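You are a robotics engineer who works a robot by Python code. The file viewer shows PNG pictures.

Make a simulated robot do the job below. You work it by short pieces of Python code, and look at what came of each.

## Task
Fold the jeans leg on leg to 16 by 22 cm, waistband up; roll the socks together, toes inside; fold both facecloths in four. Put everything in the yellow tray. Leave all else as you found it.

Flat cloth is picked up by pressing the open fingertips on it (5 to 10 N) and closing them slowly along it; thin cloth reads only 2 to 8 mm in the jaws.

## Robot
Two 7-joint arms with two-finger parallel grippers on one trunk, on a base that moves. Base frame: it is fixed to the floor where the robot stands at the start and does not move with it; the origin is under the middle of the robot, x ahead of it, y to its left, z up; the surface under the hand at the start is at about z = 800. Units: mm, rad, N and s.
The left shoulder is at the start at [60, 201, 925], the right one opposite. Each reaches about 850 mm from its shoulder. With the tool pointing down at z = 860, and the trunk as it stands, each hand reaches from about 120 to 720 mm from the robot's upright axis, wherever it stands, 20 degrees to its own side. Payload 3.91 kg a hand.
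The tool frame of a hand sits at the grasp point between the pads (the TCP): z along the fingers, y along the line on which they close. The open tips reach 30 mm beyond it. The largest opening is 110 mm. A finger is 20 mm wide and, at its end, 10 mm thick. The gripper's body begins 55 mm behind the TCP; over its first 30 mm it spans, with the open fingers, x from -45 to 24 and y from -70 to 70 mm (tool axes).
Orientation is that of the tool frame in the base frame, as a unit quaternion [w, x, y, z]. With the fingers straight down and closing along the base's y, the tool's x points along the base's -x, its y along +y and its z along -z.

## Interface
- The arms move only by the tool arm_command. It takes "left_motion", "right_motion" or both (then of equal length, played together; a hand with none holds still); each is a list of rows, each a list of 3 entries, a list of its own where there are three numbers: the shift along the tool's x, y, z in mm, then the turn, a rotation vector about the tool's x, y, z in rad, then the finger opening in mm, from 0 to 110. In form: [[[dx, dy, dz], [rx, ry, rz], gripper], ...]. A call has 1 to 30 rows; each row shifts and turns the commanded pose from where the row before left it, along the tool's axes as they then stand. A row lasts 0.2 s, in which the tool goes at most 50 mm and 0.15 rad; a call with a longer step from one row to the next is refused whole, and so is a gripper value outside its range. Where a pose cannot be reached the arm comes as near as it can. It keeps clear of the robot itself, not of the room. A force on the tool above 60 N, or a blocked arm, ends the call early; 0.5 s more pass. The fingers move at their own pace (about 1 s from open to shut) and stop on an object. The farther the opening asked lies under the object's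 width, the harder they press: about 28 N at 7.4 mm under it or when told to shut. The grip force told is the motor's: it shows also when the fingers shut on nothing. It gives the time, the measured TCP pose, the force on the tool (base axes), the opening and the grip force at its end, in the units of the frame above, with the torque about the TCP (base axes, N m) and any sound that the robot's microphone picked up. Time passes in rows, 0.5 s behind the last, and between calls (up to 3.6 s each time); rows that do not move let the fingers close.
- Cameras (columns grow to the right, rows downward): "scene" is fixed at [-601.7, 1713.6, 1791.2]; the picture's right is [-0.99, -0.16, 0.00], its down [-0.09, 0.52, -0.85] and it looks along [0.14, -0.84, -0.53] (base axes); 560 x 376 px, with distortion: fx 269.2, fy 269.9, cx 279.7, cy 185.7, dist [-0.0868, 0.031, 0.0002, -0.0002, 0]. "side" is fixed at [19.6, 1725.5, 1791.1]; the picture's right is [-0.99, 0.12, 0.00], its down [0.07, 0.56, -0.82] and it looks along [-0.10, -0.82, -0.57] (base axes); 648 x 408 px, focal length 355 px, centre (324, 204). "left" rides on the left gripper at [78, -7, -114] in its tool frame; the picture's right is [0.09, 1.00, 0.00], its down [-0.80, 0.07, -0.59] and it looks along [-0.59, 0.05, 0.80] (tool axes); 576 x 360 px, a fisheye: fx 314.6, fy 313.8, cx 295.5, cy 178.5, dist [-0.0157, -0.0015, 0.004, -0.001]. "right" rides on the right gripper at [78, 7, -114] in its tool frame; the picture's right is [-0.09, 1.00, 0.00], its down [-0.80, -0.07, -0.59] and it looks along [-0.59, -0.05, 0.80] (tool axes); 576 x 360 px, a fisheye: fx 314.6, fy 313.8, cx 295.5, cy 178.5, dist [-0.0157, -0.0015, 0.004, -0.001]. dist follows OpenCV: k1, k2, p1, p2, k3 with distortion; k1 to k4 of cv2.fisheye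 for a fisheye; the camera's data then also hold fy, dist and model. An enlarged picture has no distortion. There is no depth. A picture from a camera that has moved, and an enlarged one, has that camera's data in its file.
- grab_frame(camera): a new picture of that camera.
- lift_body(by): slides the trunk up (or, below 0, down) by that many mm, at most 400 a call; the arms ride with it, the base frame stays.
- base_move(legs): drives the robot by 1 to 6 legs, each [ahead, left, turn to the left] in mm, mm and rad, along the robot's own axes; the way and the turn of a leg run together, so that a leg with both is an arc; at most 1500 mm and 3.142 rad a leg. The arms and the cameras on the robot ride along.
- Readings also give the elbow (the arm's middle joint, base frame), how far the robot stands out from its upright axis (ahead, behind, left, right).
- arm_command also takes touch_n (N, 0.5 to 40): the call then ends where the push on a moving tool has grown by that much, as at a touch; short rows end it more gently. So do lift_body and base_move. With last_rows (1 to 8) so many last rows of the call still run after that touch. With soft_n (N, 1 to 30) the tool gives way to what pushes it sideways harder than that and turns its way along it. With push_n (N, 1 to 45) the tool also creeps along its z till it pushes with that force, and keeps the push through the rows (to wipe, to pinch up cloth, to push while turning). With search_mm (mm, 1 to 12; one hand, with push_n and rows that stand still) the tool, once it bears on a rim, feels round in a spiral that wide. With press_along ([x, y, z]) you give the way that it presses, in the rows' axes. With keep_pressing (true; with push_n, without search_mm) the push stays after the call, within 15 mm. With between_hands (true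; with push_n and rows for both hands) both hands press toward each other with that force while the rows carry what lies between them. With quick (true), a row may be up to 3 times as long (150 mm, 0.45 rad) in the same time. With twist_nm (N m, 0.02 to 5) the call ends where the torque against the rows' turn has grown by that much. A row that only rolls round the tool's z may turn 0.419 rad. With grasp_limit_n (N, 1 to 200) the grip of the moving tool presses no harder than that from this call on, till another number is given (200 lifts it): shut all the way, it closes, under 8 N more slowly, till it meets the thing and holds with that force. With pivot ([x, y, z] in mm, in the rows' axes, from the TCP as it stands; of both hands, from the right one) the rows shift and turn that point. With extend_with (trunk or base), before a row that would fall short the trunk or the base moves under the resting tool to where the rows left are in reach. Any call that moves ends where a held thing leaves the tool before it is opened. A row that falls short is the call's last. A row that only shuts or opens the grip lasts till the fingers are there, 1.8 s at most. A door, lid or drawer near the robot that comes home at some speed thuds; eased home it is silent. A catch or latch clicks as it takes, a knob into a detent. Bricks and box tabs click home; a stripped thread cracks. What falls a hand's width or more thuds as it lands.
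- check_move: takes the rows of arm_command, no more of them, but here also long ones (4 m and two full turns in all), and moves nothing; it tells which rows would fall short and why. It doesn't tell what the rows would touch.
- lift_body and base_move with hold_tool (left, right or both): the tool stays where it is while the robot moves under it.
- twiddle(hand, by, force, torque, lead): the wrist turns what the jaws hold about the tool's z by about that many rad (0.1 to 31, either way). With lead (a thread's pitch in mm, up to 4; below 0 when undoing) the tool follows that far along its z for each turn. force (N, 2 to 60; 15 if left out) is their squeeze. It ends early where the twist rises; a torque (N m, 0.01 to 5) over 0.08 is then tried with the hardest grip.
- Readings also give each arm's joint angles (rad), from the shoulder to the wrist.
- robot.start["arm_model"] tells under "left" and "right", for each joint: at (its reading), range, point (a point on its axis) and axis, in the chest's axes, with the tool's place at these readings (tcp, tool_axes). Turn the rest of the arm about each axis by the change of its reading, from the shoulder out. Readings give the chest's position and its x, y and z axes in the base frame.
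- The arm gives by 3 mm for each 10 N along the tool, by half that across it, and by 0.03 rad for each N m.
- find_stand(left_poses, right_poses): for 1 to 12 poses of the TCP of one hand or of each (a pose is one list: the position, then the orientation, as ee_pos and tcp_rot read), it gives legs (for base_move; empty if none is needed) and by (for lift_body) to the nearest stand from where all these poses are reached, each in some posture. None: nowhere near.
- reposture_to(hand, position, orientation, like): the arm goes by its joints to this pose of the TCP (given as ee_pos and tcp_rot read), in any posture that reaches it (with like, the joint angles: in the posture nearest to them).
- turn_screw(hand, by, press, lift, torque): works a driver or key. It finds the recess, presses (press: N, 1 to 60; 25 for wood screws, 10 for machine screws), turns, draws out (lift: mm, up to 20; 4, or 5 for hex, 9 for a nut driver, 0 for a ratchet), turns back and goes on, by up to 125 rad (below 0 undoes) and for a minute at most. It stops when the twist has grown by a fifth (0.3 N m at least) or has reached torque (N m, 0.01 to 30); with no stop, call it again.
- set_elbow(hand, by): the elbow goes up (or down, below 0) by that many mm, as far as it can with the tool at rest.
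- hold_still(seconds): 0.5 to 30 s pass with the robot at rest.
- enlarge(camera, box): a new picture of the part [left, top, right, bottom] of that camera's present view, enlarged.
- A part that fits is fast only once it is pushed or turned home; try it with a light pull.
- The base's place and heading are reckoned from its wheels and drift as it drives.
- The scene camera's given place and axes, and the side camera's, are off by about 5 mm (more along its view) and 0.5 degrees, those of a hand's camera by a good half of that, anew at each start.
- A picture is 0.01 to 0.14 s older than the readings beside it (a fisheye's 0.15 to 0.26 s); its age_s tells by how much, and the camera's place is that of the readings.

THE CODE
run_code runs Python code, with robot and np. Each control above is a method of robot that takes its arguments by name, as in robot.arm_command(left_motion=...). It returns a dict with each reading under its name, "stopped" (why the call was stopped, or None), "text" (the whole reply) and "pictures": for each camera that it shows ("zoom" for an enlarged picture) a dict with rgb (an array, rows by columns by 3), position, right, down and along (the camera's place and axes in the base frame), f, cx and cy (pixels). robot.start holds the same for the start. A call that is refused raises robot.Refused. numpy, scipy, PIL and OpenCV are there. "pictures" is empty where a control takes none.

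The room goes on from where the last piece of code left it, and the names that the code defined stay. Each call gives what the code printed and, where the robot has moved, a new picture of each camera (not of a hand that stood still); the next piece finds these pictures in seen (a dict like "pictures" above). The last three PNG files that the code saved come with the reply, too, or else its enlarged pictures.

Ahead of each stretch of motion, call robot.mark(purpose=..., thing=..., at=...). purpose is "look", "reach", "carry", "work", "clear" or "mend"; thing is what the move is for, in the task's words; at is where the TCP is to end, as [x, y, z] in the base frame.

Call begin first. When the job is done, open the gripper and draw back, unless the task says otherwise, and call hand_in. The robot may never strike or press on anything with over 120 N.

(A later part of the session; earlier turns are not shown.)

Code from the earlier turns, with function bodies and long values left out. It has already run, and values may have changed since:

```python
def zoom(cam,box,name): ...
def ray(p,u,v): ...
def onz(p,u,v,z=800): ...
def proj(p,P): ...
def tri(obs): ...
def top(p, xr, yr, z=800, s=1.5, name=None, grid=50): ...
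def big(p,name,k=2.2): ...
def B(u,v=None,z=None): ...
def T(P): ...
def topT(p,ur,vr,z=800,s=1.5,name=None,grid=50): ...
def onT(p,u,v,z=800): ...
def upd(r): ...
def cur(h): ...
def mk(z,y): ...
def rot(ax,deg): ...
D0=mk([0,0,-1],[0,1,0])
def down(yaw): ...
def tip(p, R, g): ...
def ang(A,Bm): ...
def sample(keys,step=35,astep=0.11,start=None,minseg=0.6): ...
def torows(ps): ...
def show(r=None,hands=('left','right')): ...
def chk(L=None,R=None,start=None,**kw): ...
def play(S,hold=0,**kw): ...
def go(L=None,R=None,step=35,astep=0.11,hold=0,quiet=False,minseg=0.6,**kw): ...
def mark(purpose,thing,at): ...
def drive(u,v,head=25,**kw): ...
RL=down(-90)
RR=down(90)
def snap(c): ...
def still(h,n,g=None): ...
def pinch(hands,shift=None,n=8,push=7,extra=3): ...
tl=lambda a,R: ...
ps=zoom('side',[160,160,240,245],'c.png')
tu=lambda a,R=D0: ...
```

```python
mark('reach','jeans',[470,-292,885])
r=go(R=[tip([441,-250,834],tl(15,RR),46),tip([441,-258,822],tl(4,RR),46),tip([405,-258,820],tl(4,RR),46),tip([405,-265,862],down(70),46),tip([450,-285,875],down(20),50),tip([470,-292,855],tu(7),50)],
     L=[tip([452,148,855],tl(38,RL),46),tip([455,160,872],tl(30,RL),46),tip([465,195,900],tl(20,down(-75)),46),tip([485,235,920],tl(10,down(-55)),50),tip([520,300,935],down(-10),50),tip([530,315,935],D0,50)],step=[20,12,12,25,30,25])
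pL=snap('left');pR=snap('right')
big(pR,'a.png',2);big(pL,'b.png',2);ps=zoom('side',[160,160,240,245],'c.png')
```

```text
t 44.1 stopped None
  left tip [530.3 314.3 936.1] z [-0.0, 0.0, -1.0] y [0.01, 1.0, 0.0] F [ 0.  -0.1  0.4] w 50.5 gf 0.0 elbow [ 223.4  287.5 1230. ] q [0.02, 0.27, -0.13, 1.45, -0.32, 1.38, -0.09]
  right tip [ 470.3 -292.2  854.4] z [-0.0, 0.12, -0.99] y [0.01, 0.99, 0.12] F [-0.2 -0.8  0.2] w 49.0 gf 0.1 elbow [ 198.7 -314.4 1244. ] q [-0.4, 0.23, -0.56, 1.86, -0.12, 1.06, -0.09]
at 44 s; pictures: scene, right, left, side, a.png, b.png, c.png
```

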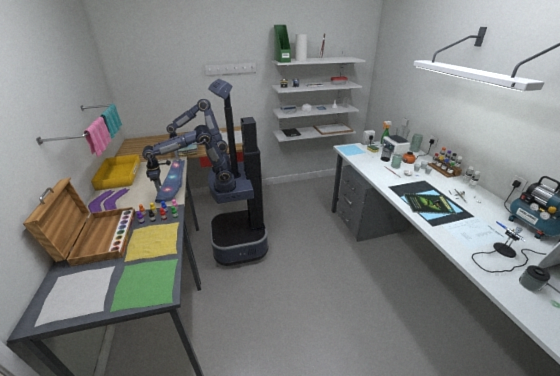

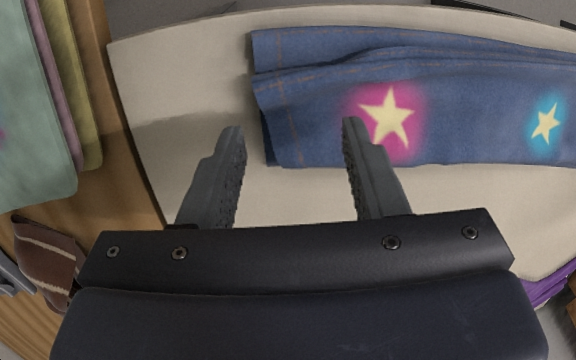

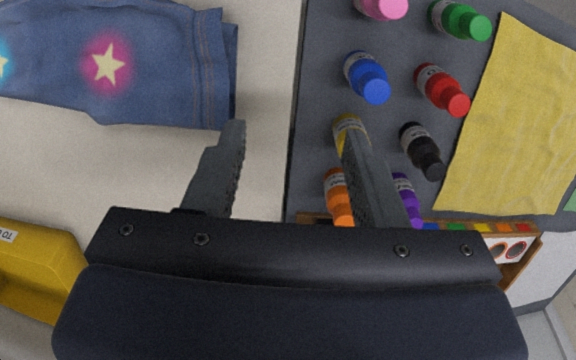

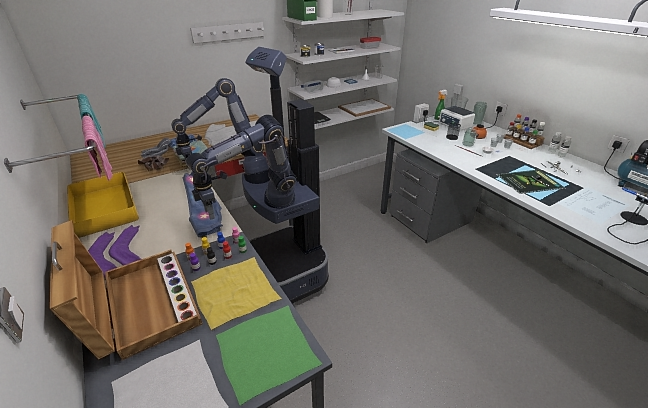

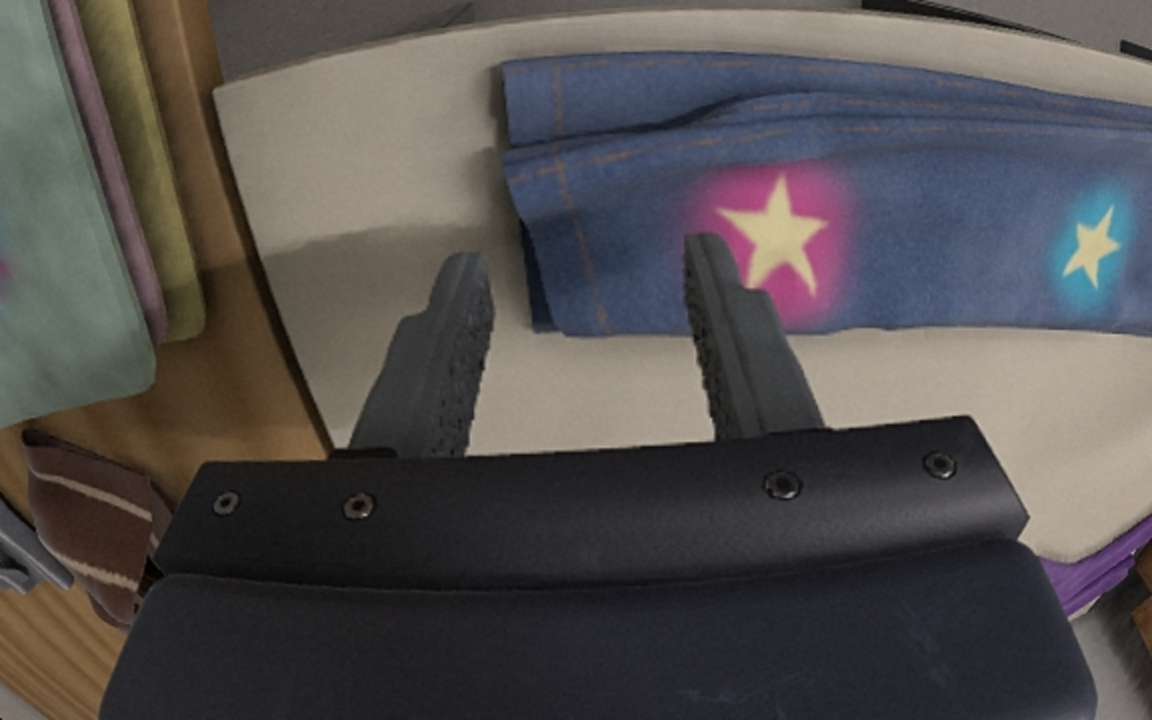

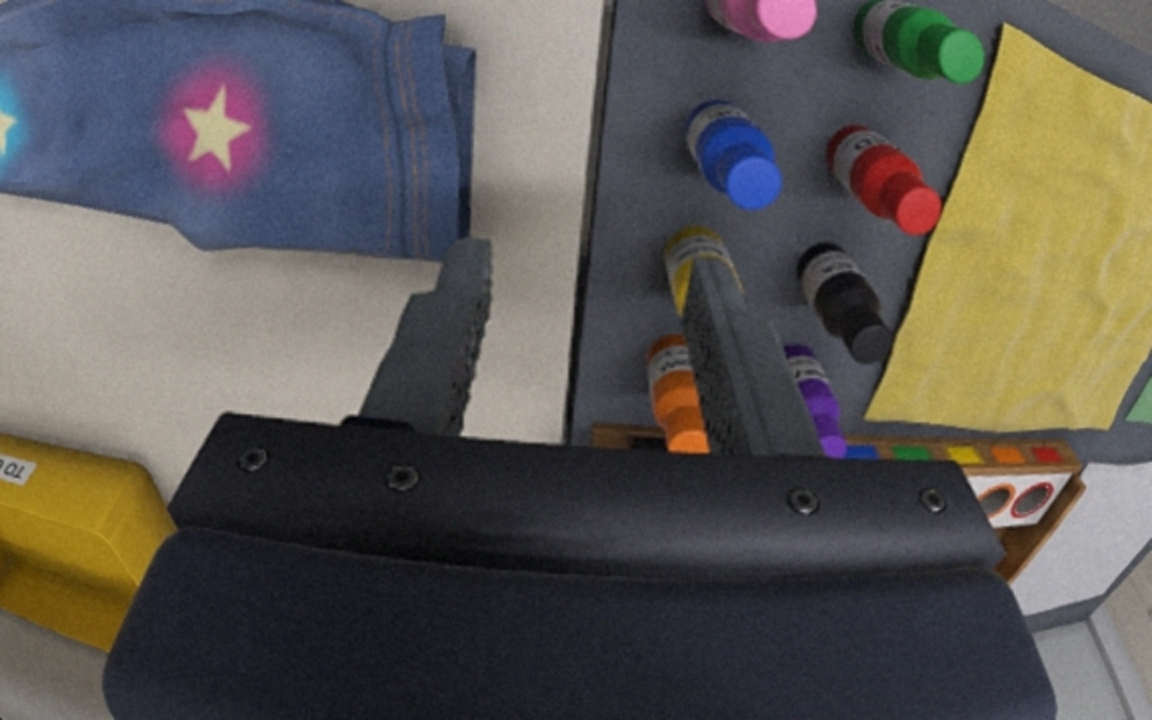

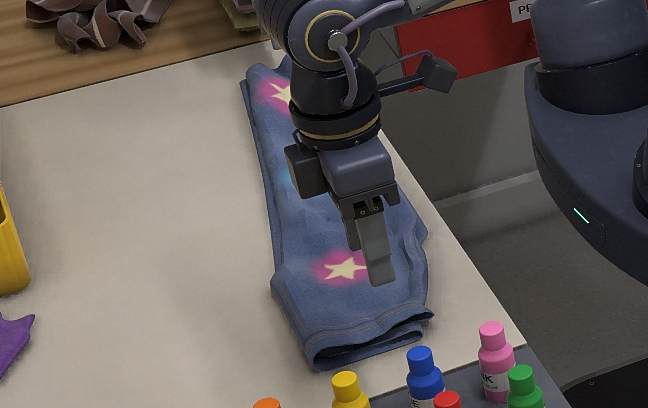

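```python
a=topT(pR,(390,600),(-380,-60),z=815,s=3,grid=20,name='a.png')
b=topT(pL,(400,640),(-20,340),z=815,s=3,grid=20,name='b.png')
for n,a in [('low hem near',(251,31)),('low hem far',(267,165)),('top hem near',(252,76)),('top hem far',(282,167))]:
    print(n,[onT(pR,*a,z) for z in (805,815,825,835)])
for n,a in [('low waist',(237,24)),('top waist near',(222,8)),('top waist far',(221,130))]:
    print(n,[onT(pL,*a,z) for z in (805,815,825,835)])
```

```text
low hem near [array([ 420.7, -308. ,  805. ]), array([ 419.2, -307.7,  815. ]), array([ 417.8, -307.4,  825. ]), array([ 416.3, -307.1,  835. ])]
low hem far [array([ 518.1, -311.3,  805. ]), array([ 511.6, -310.9,  815. ]), array([ 505.1, -310.4,  825. ]), array([ 498.6, -309.9,  835. ])]
top hem near [array([ 449.8, -311.5,  805. ]), array([ 446.8, -311. ,  815. ]), array([ 443.9, -310.5,  825. ]), array([ 440.9, -310.1,  835. ])]
top hem far [array([ 521.8, -300.7,  805. ]), array([ 515.1, -300.7,  815. ]), array([ 508.4, -300.8,  825. ]), array([ 501.8, -300.9,  835. ])]
low waist [array([492.2, 260.4, 805. ]), array([490.8, 262.1, 815. ]), array([489.3, 263.8, 825. ]), array([487.8, 265.5, 835. ])]
top waist near [array([477.8, 246.9, 805. ]), array([476.9, 249.1, 815. ]), array([475.9, 251.2, 825. ]), array([475. , 253.4, 835. ])]
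top waist far [array([598., 245., 805.]), array([592.7, 247.3, 815. ]), array([587.3, 249.5, 825. ]), array([582. , 251.8, 835. ])]
at 44 s; pictures: a.png, b.png
```

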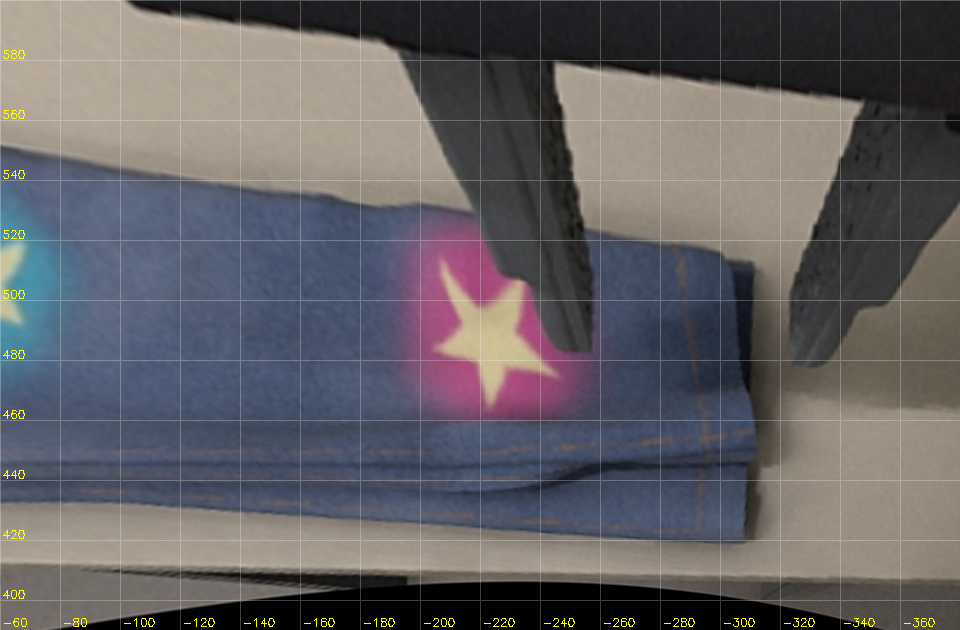

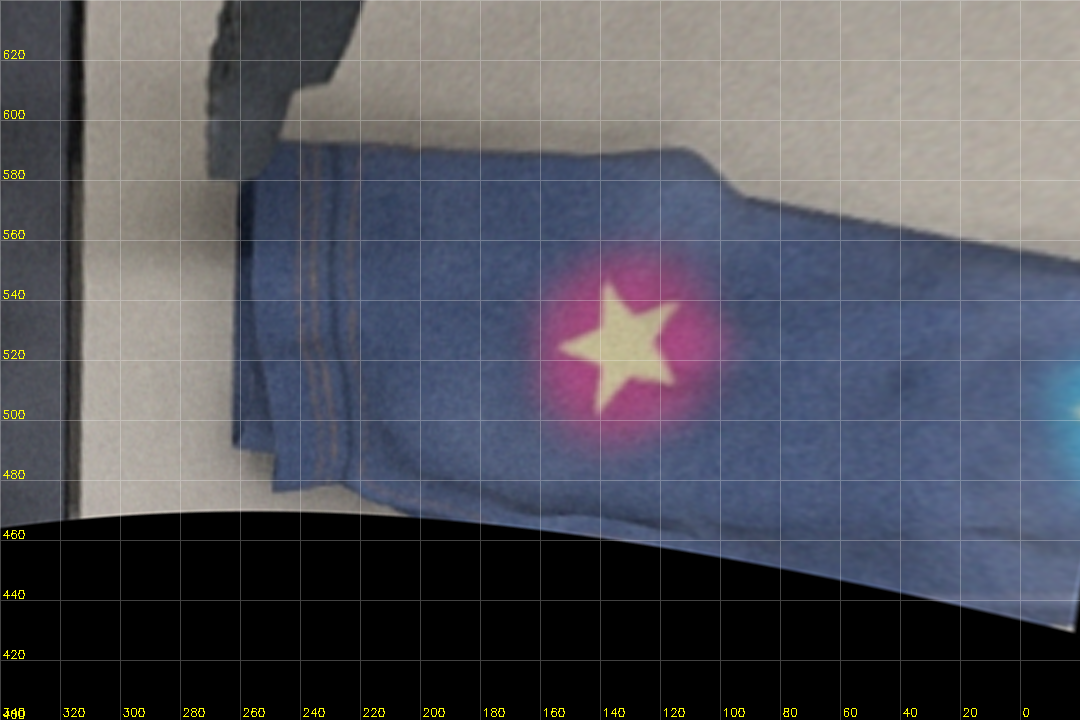

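```python
mark('reach','jeans',[474,-285,835])
r=go(R=[tip([474,-291,809],tu(6),50)],step=20)
r=upd(robot.arm_command(right_motion=still('right',6),push_n=7));show(r,['right']);print(T(r['right_torque']).round(2).tolist())
```

```text
t 45.0 stopped None
  right tip [ 474.2 -290.5  808.9] z [0.0, 0.11, -0.99] y [-0.01, 0.99, 0.11] F [-0.1 -0.7  0.5] w 49.0 gf 0.0 elbow [ 228.9 -306.5 1238. ] q [-0.34, 0.32, -0.55, 1.92, -0.09, 0.9, -0.14]
t 46.3 stopped None
  right tip [ 473.6 -289.5  803.7] z [-0.0, 0.11, -0.99] y [-0.01, 0.99, 0.11] F [-2.4 -0.9  7.2] w 48.7 gf 0.1 elbow [ 232.9 -305.  1237. ] q [-0.34, 0.33, -0.54, 1.92, -0.09, 0.89, -0.14]
[-0.08, 0.09, -0.04]
at 46 s; pictures: scene, right, side
```

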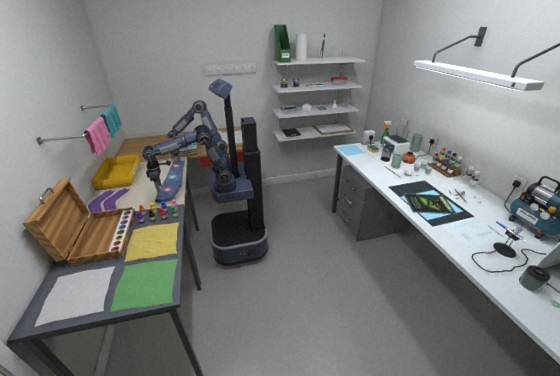

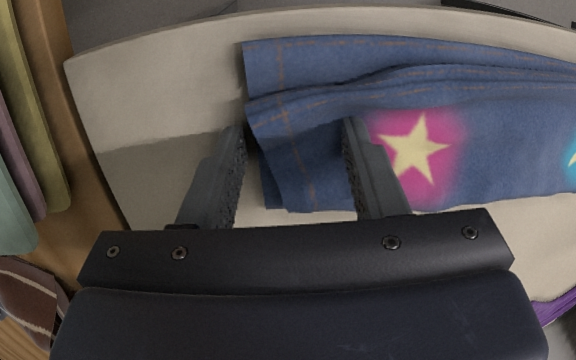

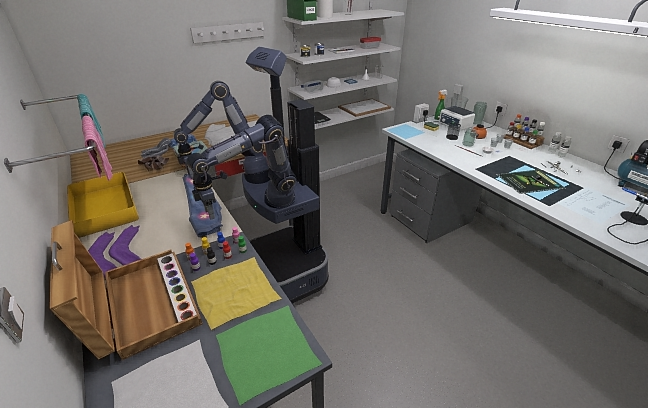

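```python
r=pinch(['right'],{'right':[0,19,0]},extra=4)
pR=snap('right');big(pR,'a.png',2);zoom('side',[160,140,240,215],'c.png')
```

```text
t 48.9 stopped None
  right tip [ 474.4 -270.5  804.5] z [0.01, 0.11, -0.99] y [-0.01, 0.99, 0.11] F [ 0.8 -2.7  7.2] w 9.2 gf 28.0 elbow [ 231.9 -300.1 1239. ] q [-0.38, 0.34, -0.53, 1.94, -0.09, 0.87, -0.09]
at 49 s; pictures: scene, right, side, a.png, c.png
```

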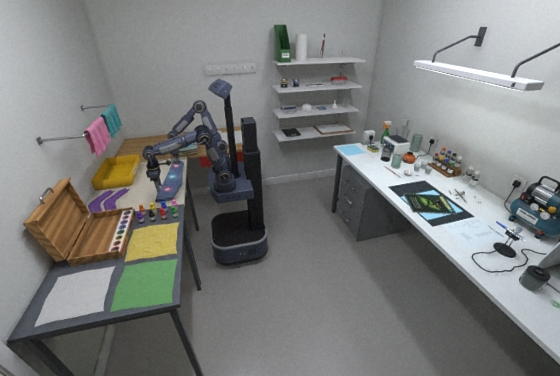

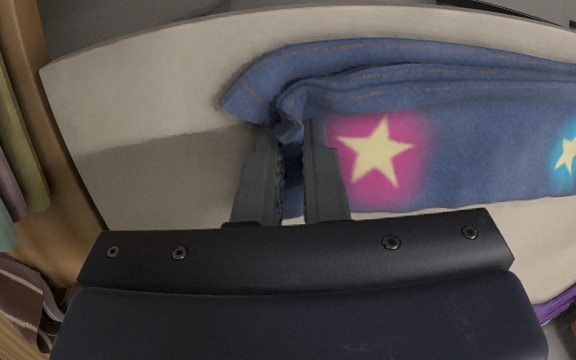

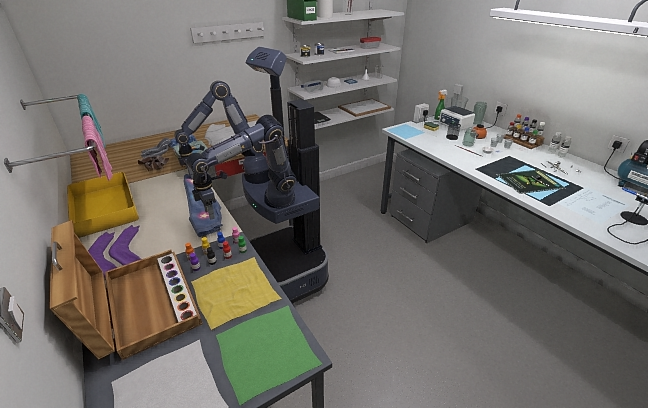

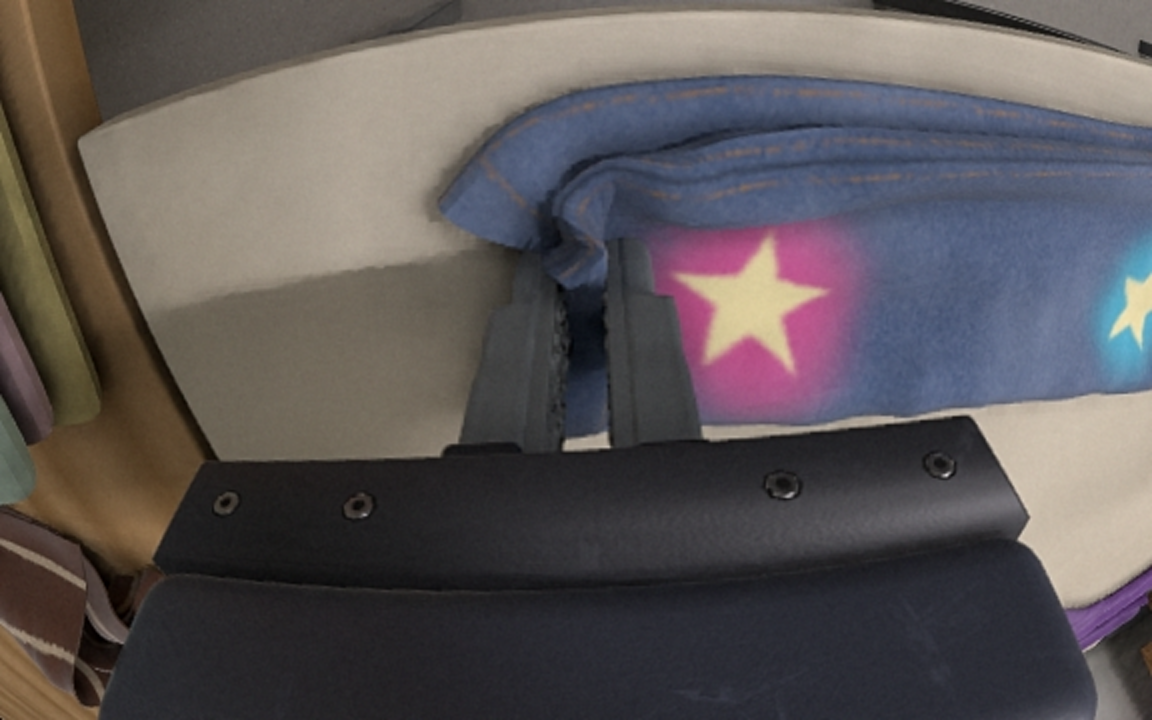

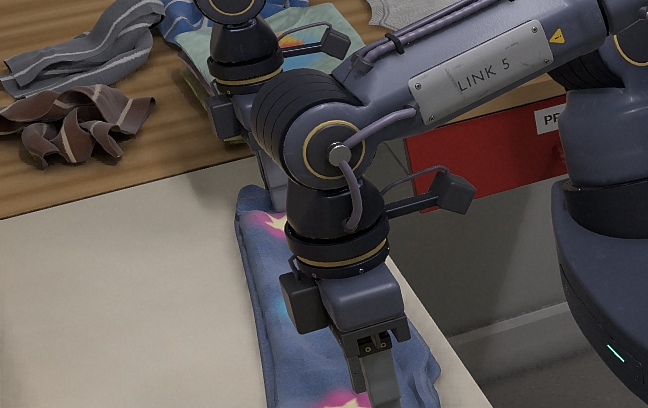

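```python
mark('work','jeans',[480,-25,858])
r=go(R=[tip([474,-258,846],tu(0),0),tip([475,-210,892],tu(-12),0),tip([476,-150,910],tu(-25),0)],step=20)
pR=snap('right');pL=snap('left');big(pR,'a.png',2);zoom('scene',[125,135,205,205],'b.png')
```

```text
t 51.4 stopped None
  right tip [ 476.8 -148.8  908.1] z [-0.0, -0.42, -0.91] y [0.0, 0.91, -0.42] F [-0.5 -1.2  0. ] w 9.1 gf 28.6 elbow [ 229.6 -198.6 1246. ] q [-0.94, 0.53, -0.47, 1.67, -0.45, 1.41, 0.65]
at 52 s; pictures: scene, right, side, a.png, b.png
```

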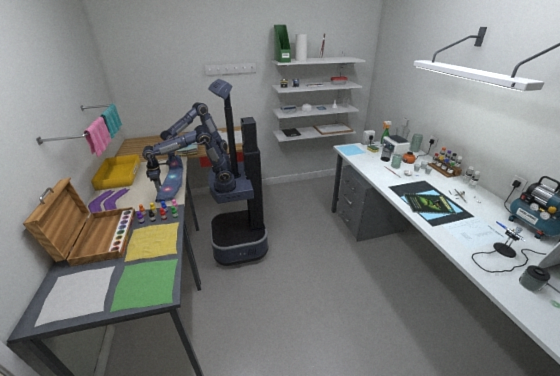

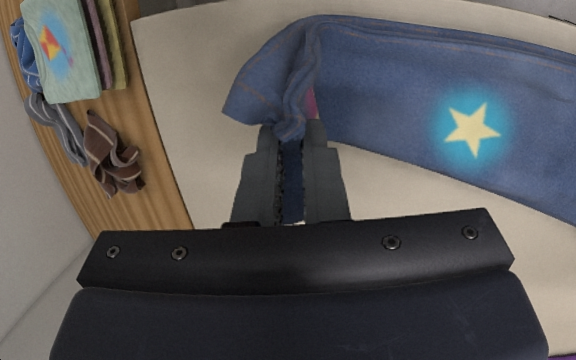

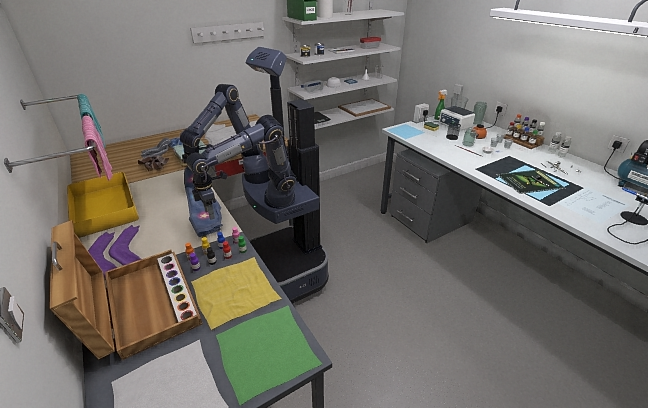

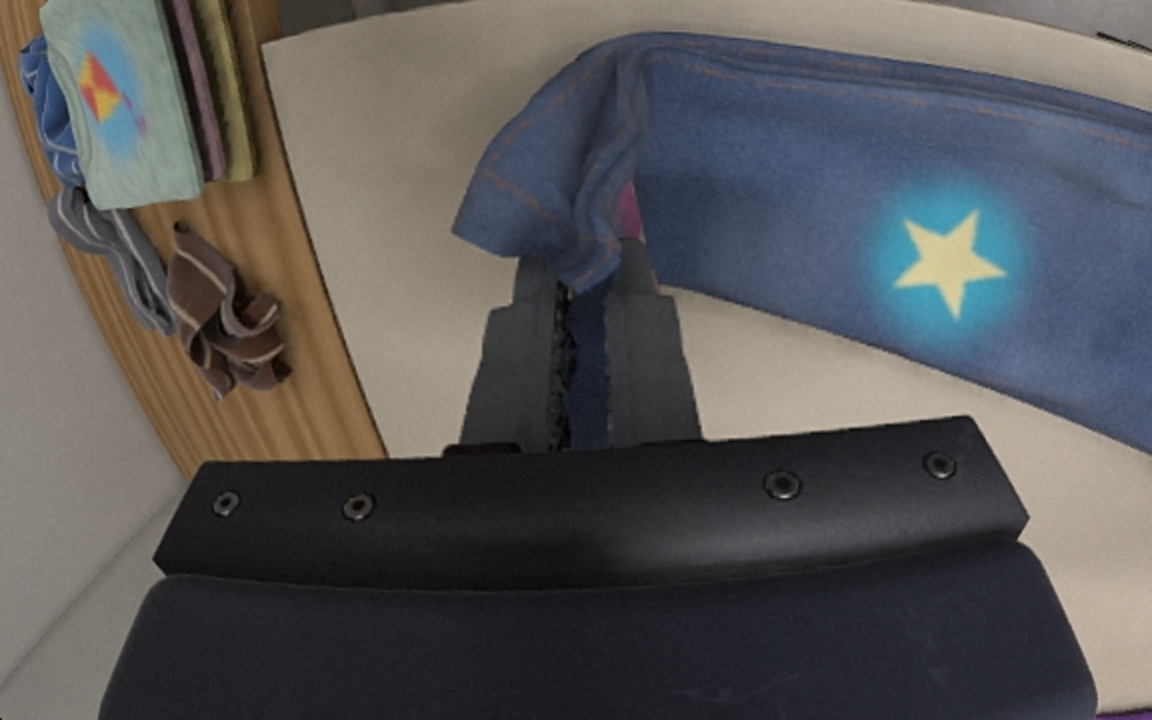

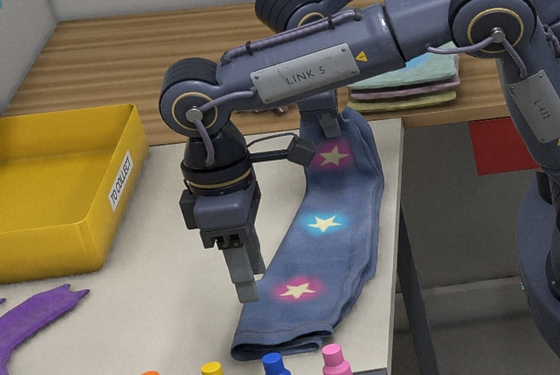

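```python
r=go(R=[tip([477,-102,892],tu(-38),0),tip([478,-68,864],tu(-50),0),tip([479,-48,838],tu(-58),0)],step=16)
pR=snap('right');big(pR,'a.png',2);zoom('scene',[125,135,205,205],'b.png');topT(pR,(390,620),(-260,160),z=825,s=2.6,grid=20,name='c.png')
```

```text
t 53.8 stopped None
  right tip [478.5 -48.9 837.3] z [-0.0, -0.85, -0.53] y [0.0, 0.53, -0.85] F [-0.2 -1.1 -0.2] w 9.2 gf 28.1 elbow [ 279.1  -14.3 1140. ] q [-1.08, 1.18, -0.44, 1.32, -0.51, 1.71, 0.87]
at 54 s; pictures: scene, right, side, a.png, b.png, c.png
```

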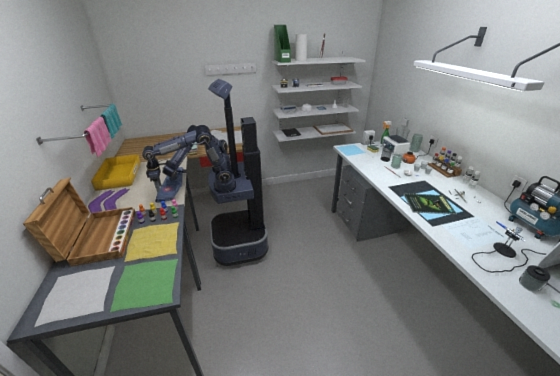

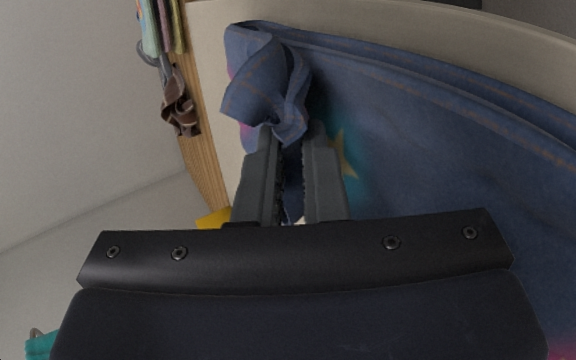

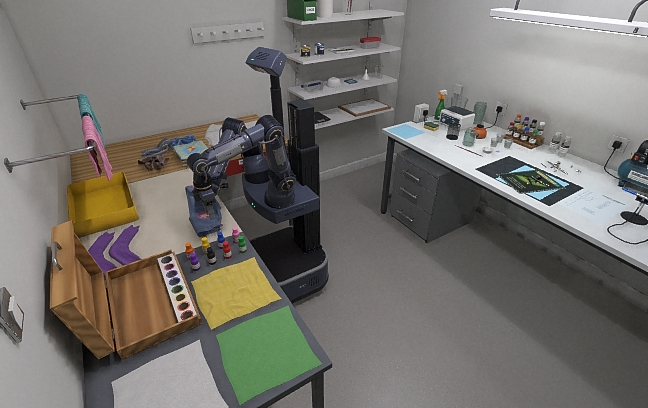

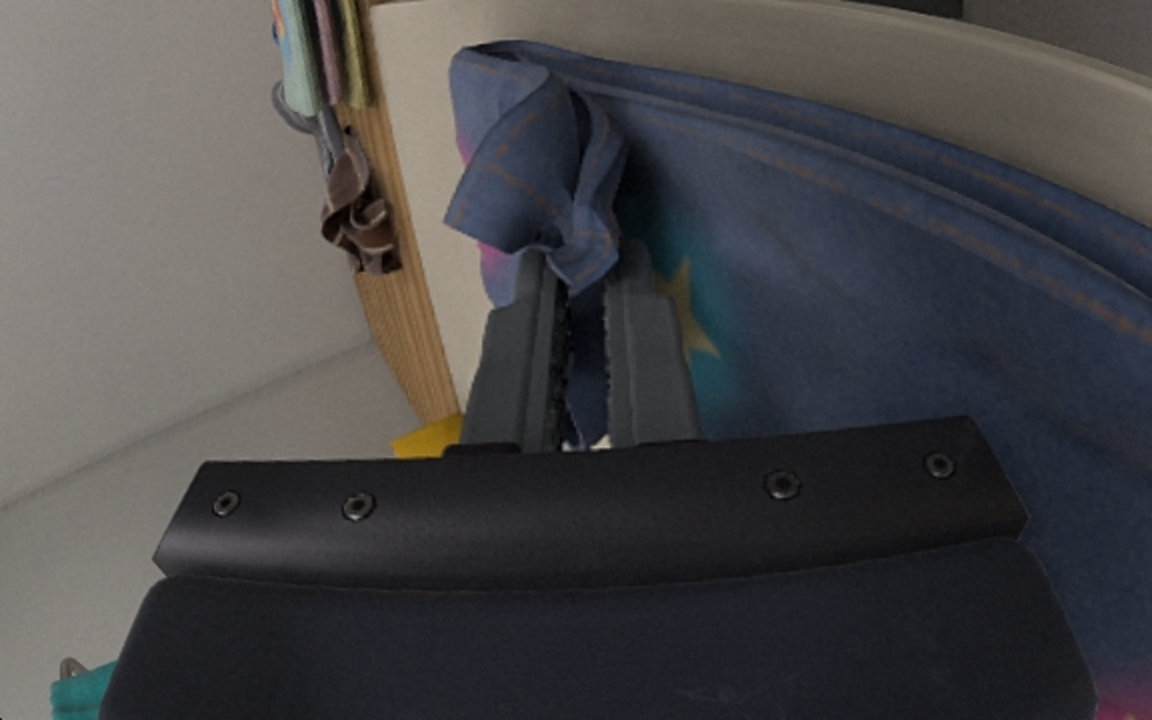

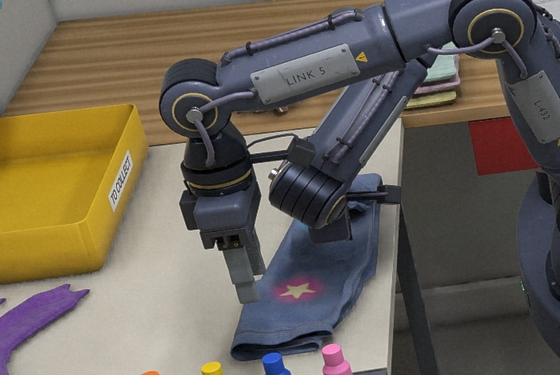

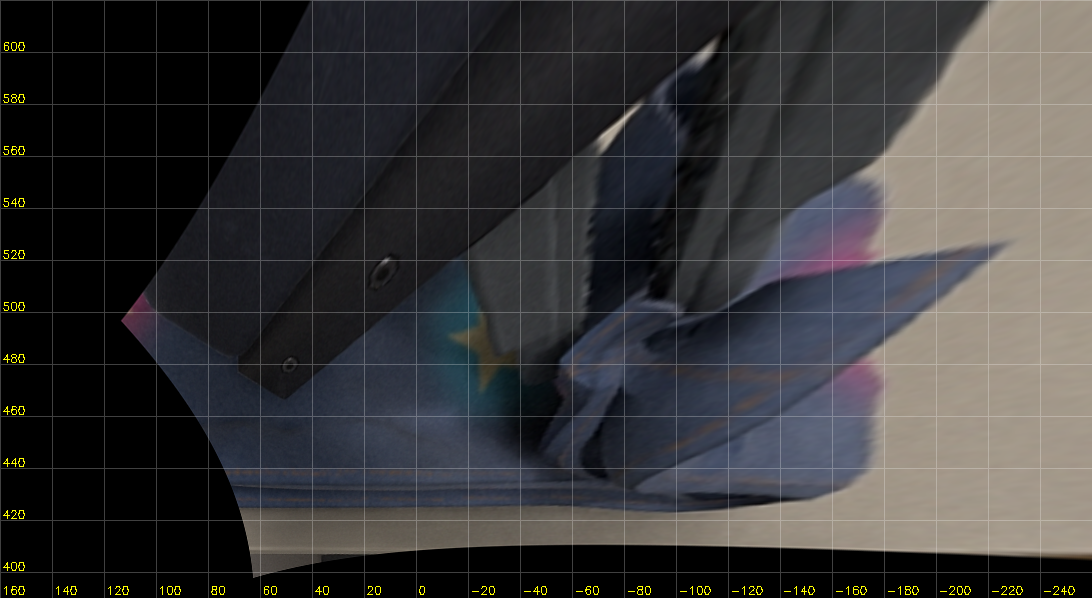

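```python
r=go(R=[tip([479,-34,834],tu(-58),0),tip([479,-28,840],tu(-56),26),tip([479,-10,842],tu(-48),34),tip([479,18,842],tu(-40),36)],step=8,minseg=2)
pR=snap('right');big(pR,'a.png',2);topT(pR,(390,620),(-260,160),z=830,s=2.6,grid=20,name='c.png')
```

```text
t 57.3 stopped None
  right tip [479.   16.8 841.8] z [-0.0, -0.65, -0.76] y [-0.0, 0.76, -0.65] F [-0.4 -0.8  0.3] w 36.2 gf 0.1 elbow [ 278.7  -31.8 1156. ] q [-1.06, 1.11, -0.36, 1.2, -0.37, 1.66, 0.87]
at 57 s; pictures: scene, right, side, a.png, c.png
```

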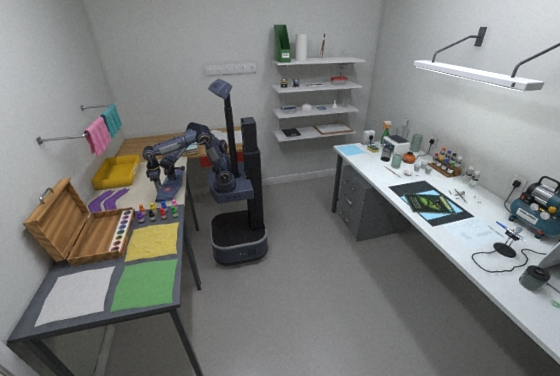

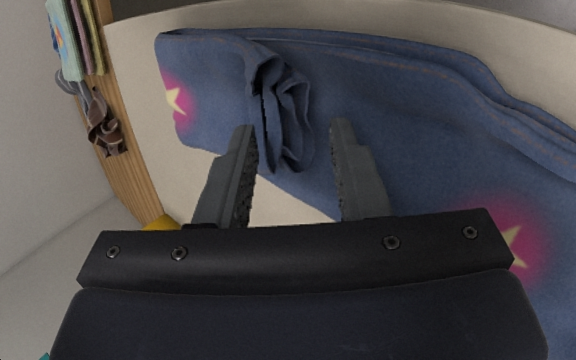

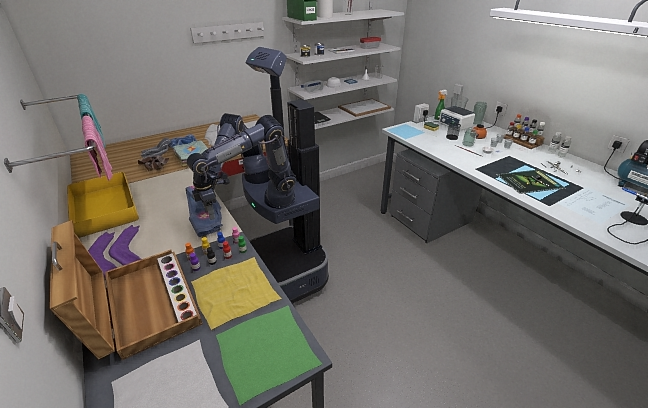

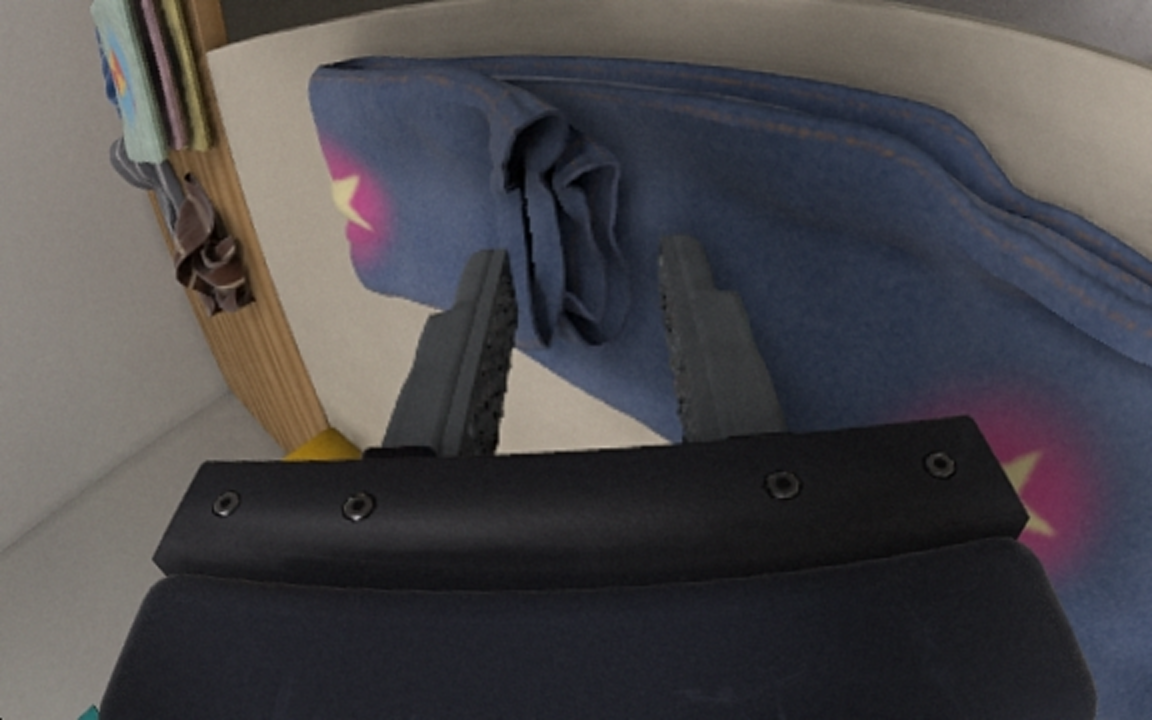

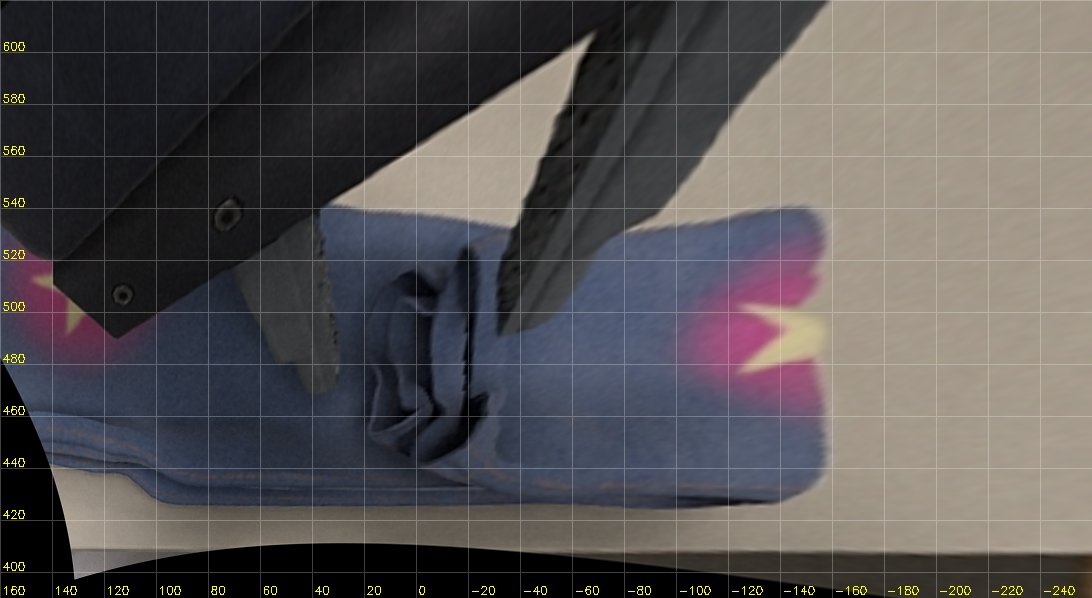

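```python
mark('reach','jeans',[535,240,835])
r=go(R=[tip([479,22,880],tu(-32),40),tip([476,-150,935],tu(-15),45),tip([470,-350,950],tu(0),50),tip([465,-470,955],tu(0),50)],
     L=[tip([531,310,933],D0,50),tip([533,280,905],tu(-3),52),tip([535,245,865],tu(-6),54),tip([535,241,812],tu(-6),54)],step=[25,40,40,30])
pL=snap('left');big(pL,'a.png',2)
r=upd(robot.arm_command(left_motion=still('left',6),push_n=7));show(r,['left']);print(T(r['left_torque']).round(2).tolist())
pL=snap('left');big(pL,'b.png',2);zoom('side',[160,160,240,255],'c.png')
```

```text
t 61.9 stopped None
  left tip [536.2 240.4 812.2] z [0.0, -0.1, -1.0] y [-0.01, 1.0, -0.1] F [ 0.  -0.7  0.1] w 53.5 gf 0.2 elbow [ 271.  283. 1214.] q [0.03, 0.42, -0.11, 1.7, -0.24, 1.0, 0.01]
  right tip [ 465.  -469.2  953.5] z [-0.0, 0.0, -1.0] y [0.0, 1.0, 0.0] F [-0.4 -0.4  0.3] w 51.0 gf 0.1 elbow [ 189.3 -329.9 1242. ] q [-0.22, 0.18, -0.71, 1.44, -0.19, 1.4, -0.47]
t 63.3 stopped None
  left tip [536.2 239.8 803.7] z [0.0, -0.09, -1.0] y [-0.01, 1.0, -0.09] F [0.3 1.4 6.6] w 53.6 gf 0.4 elbow [ 275.5  283.1 1212. ] q [0.03, 0.43, -0.11, 1.72, -0.25, 0.97, 0.02]
[0.09, 0.06, -0.01]
at 63 s; pictures: scene, right, left, side, a.png, b.png, c.png
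```

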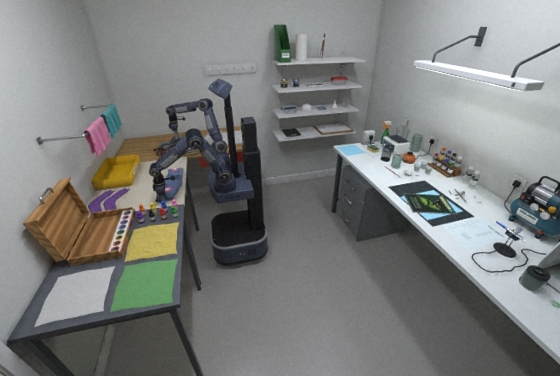

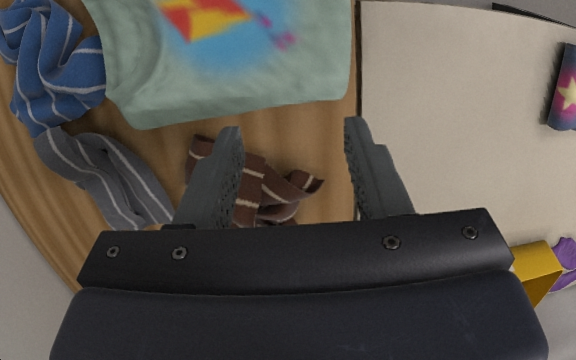

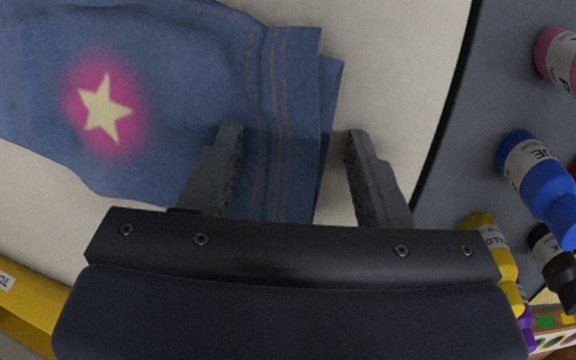

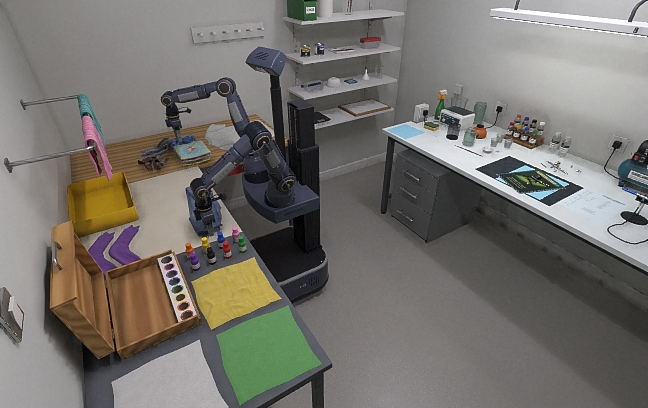

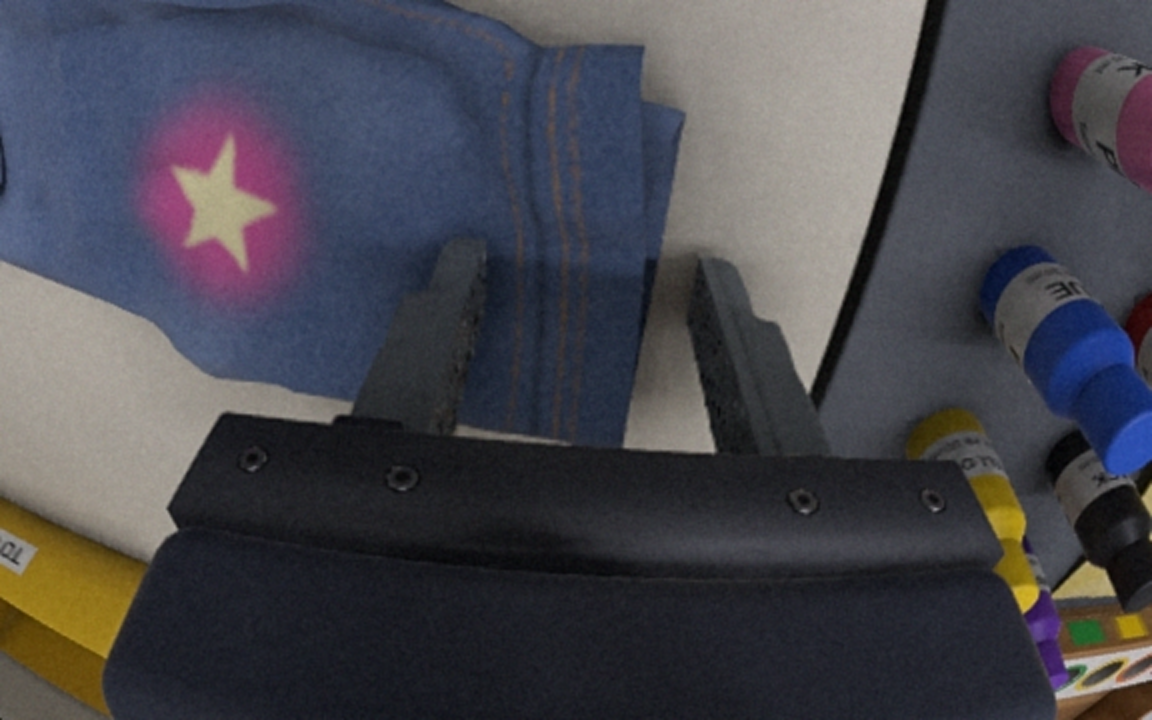

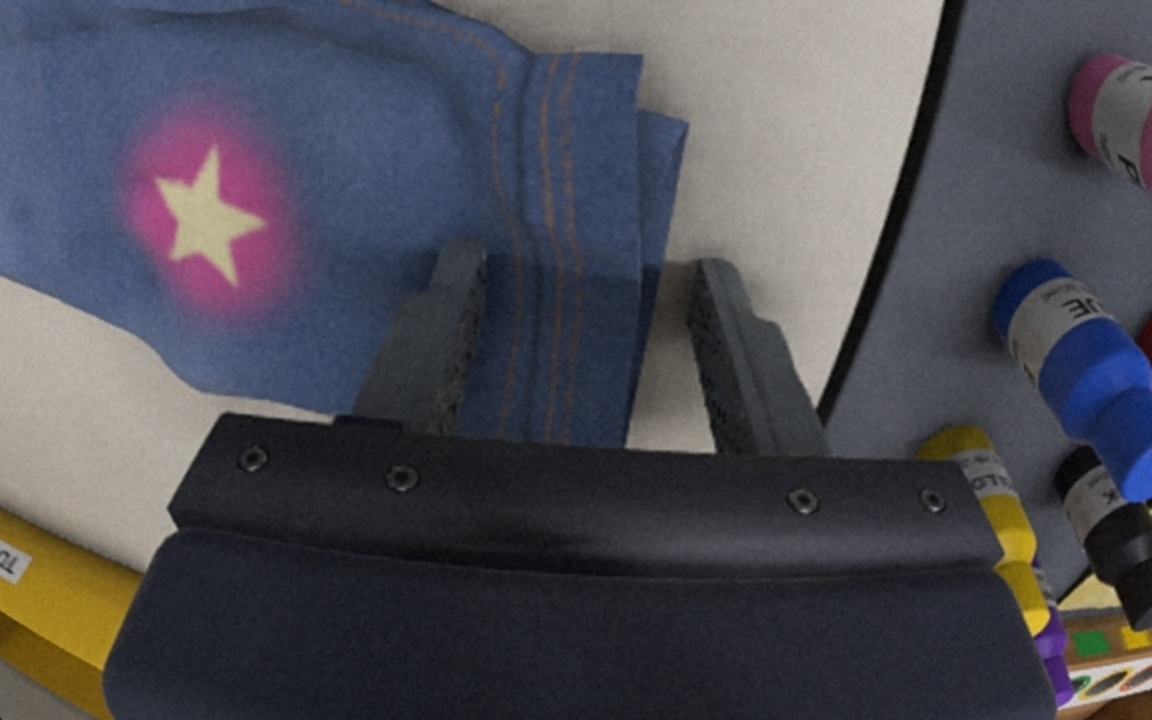

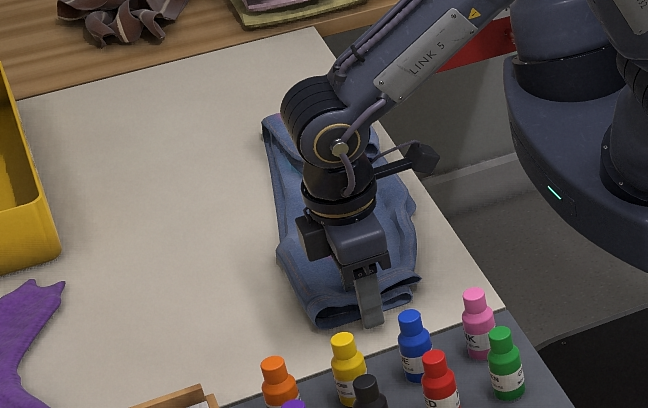

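```python
r=pinch(['left'],{'left':[0,-21,0]},extra=4)
pL=snap('left');big(pL,'a.png',2)
if r['left_gripper_width']>5:
    mark('work','jeans',[528,-108,868])
    r=go(L=[tip([535,205,855],tu(0),0),tip([534,150,925],tu(10),0),tip([532,80,962],tu(20),0),tip([531,25,968],tu(28),0)],step=24)
    pL=snap('left');big(pL,'b.png',2);zoom('scene',[125,135,205,215],'c.png')
```

```text
t 65.9 stopped None
  left tip [536.8 219.  807.9] z [0.01, -0.1, -1.0] y [-0.0, 1.0, -0.1] F [-0.5  1.8  8.1] w 8.5 gf 22.3 elbow [ 275.7  276.5 1214. ] q [-0.01, 0.43, -0.1, 1.72, -0.25, 0.97, 0.07]
t 69.4 stopped None
  left tip [531.6  25.6 966. ] z [-0.0, 0.46, -0.89] y [-0.0, 0.89, 0.46] F [ 0.1 -0.2 -0.8] w 7.4 gf 18.4 elbow [ 299.9  125.  1215. ] q [-0.71, 0.71, -0.06, 1.21, -0.59, 1.76, 0.72]
at 70 s; pictures: scene, left, side, a.png, b.png, c.png
```

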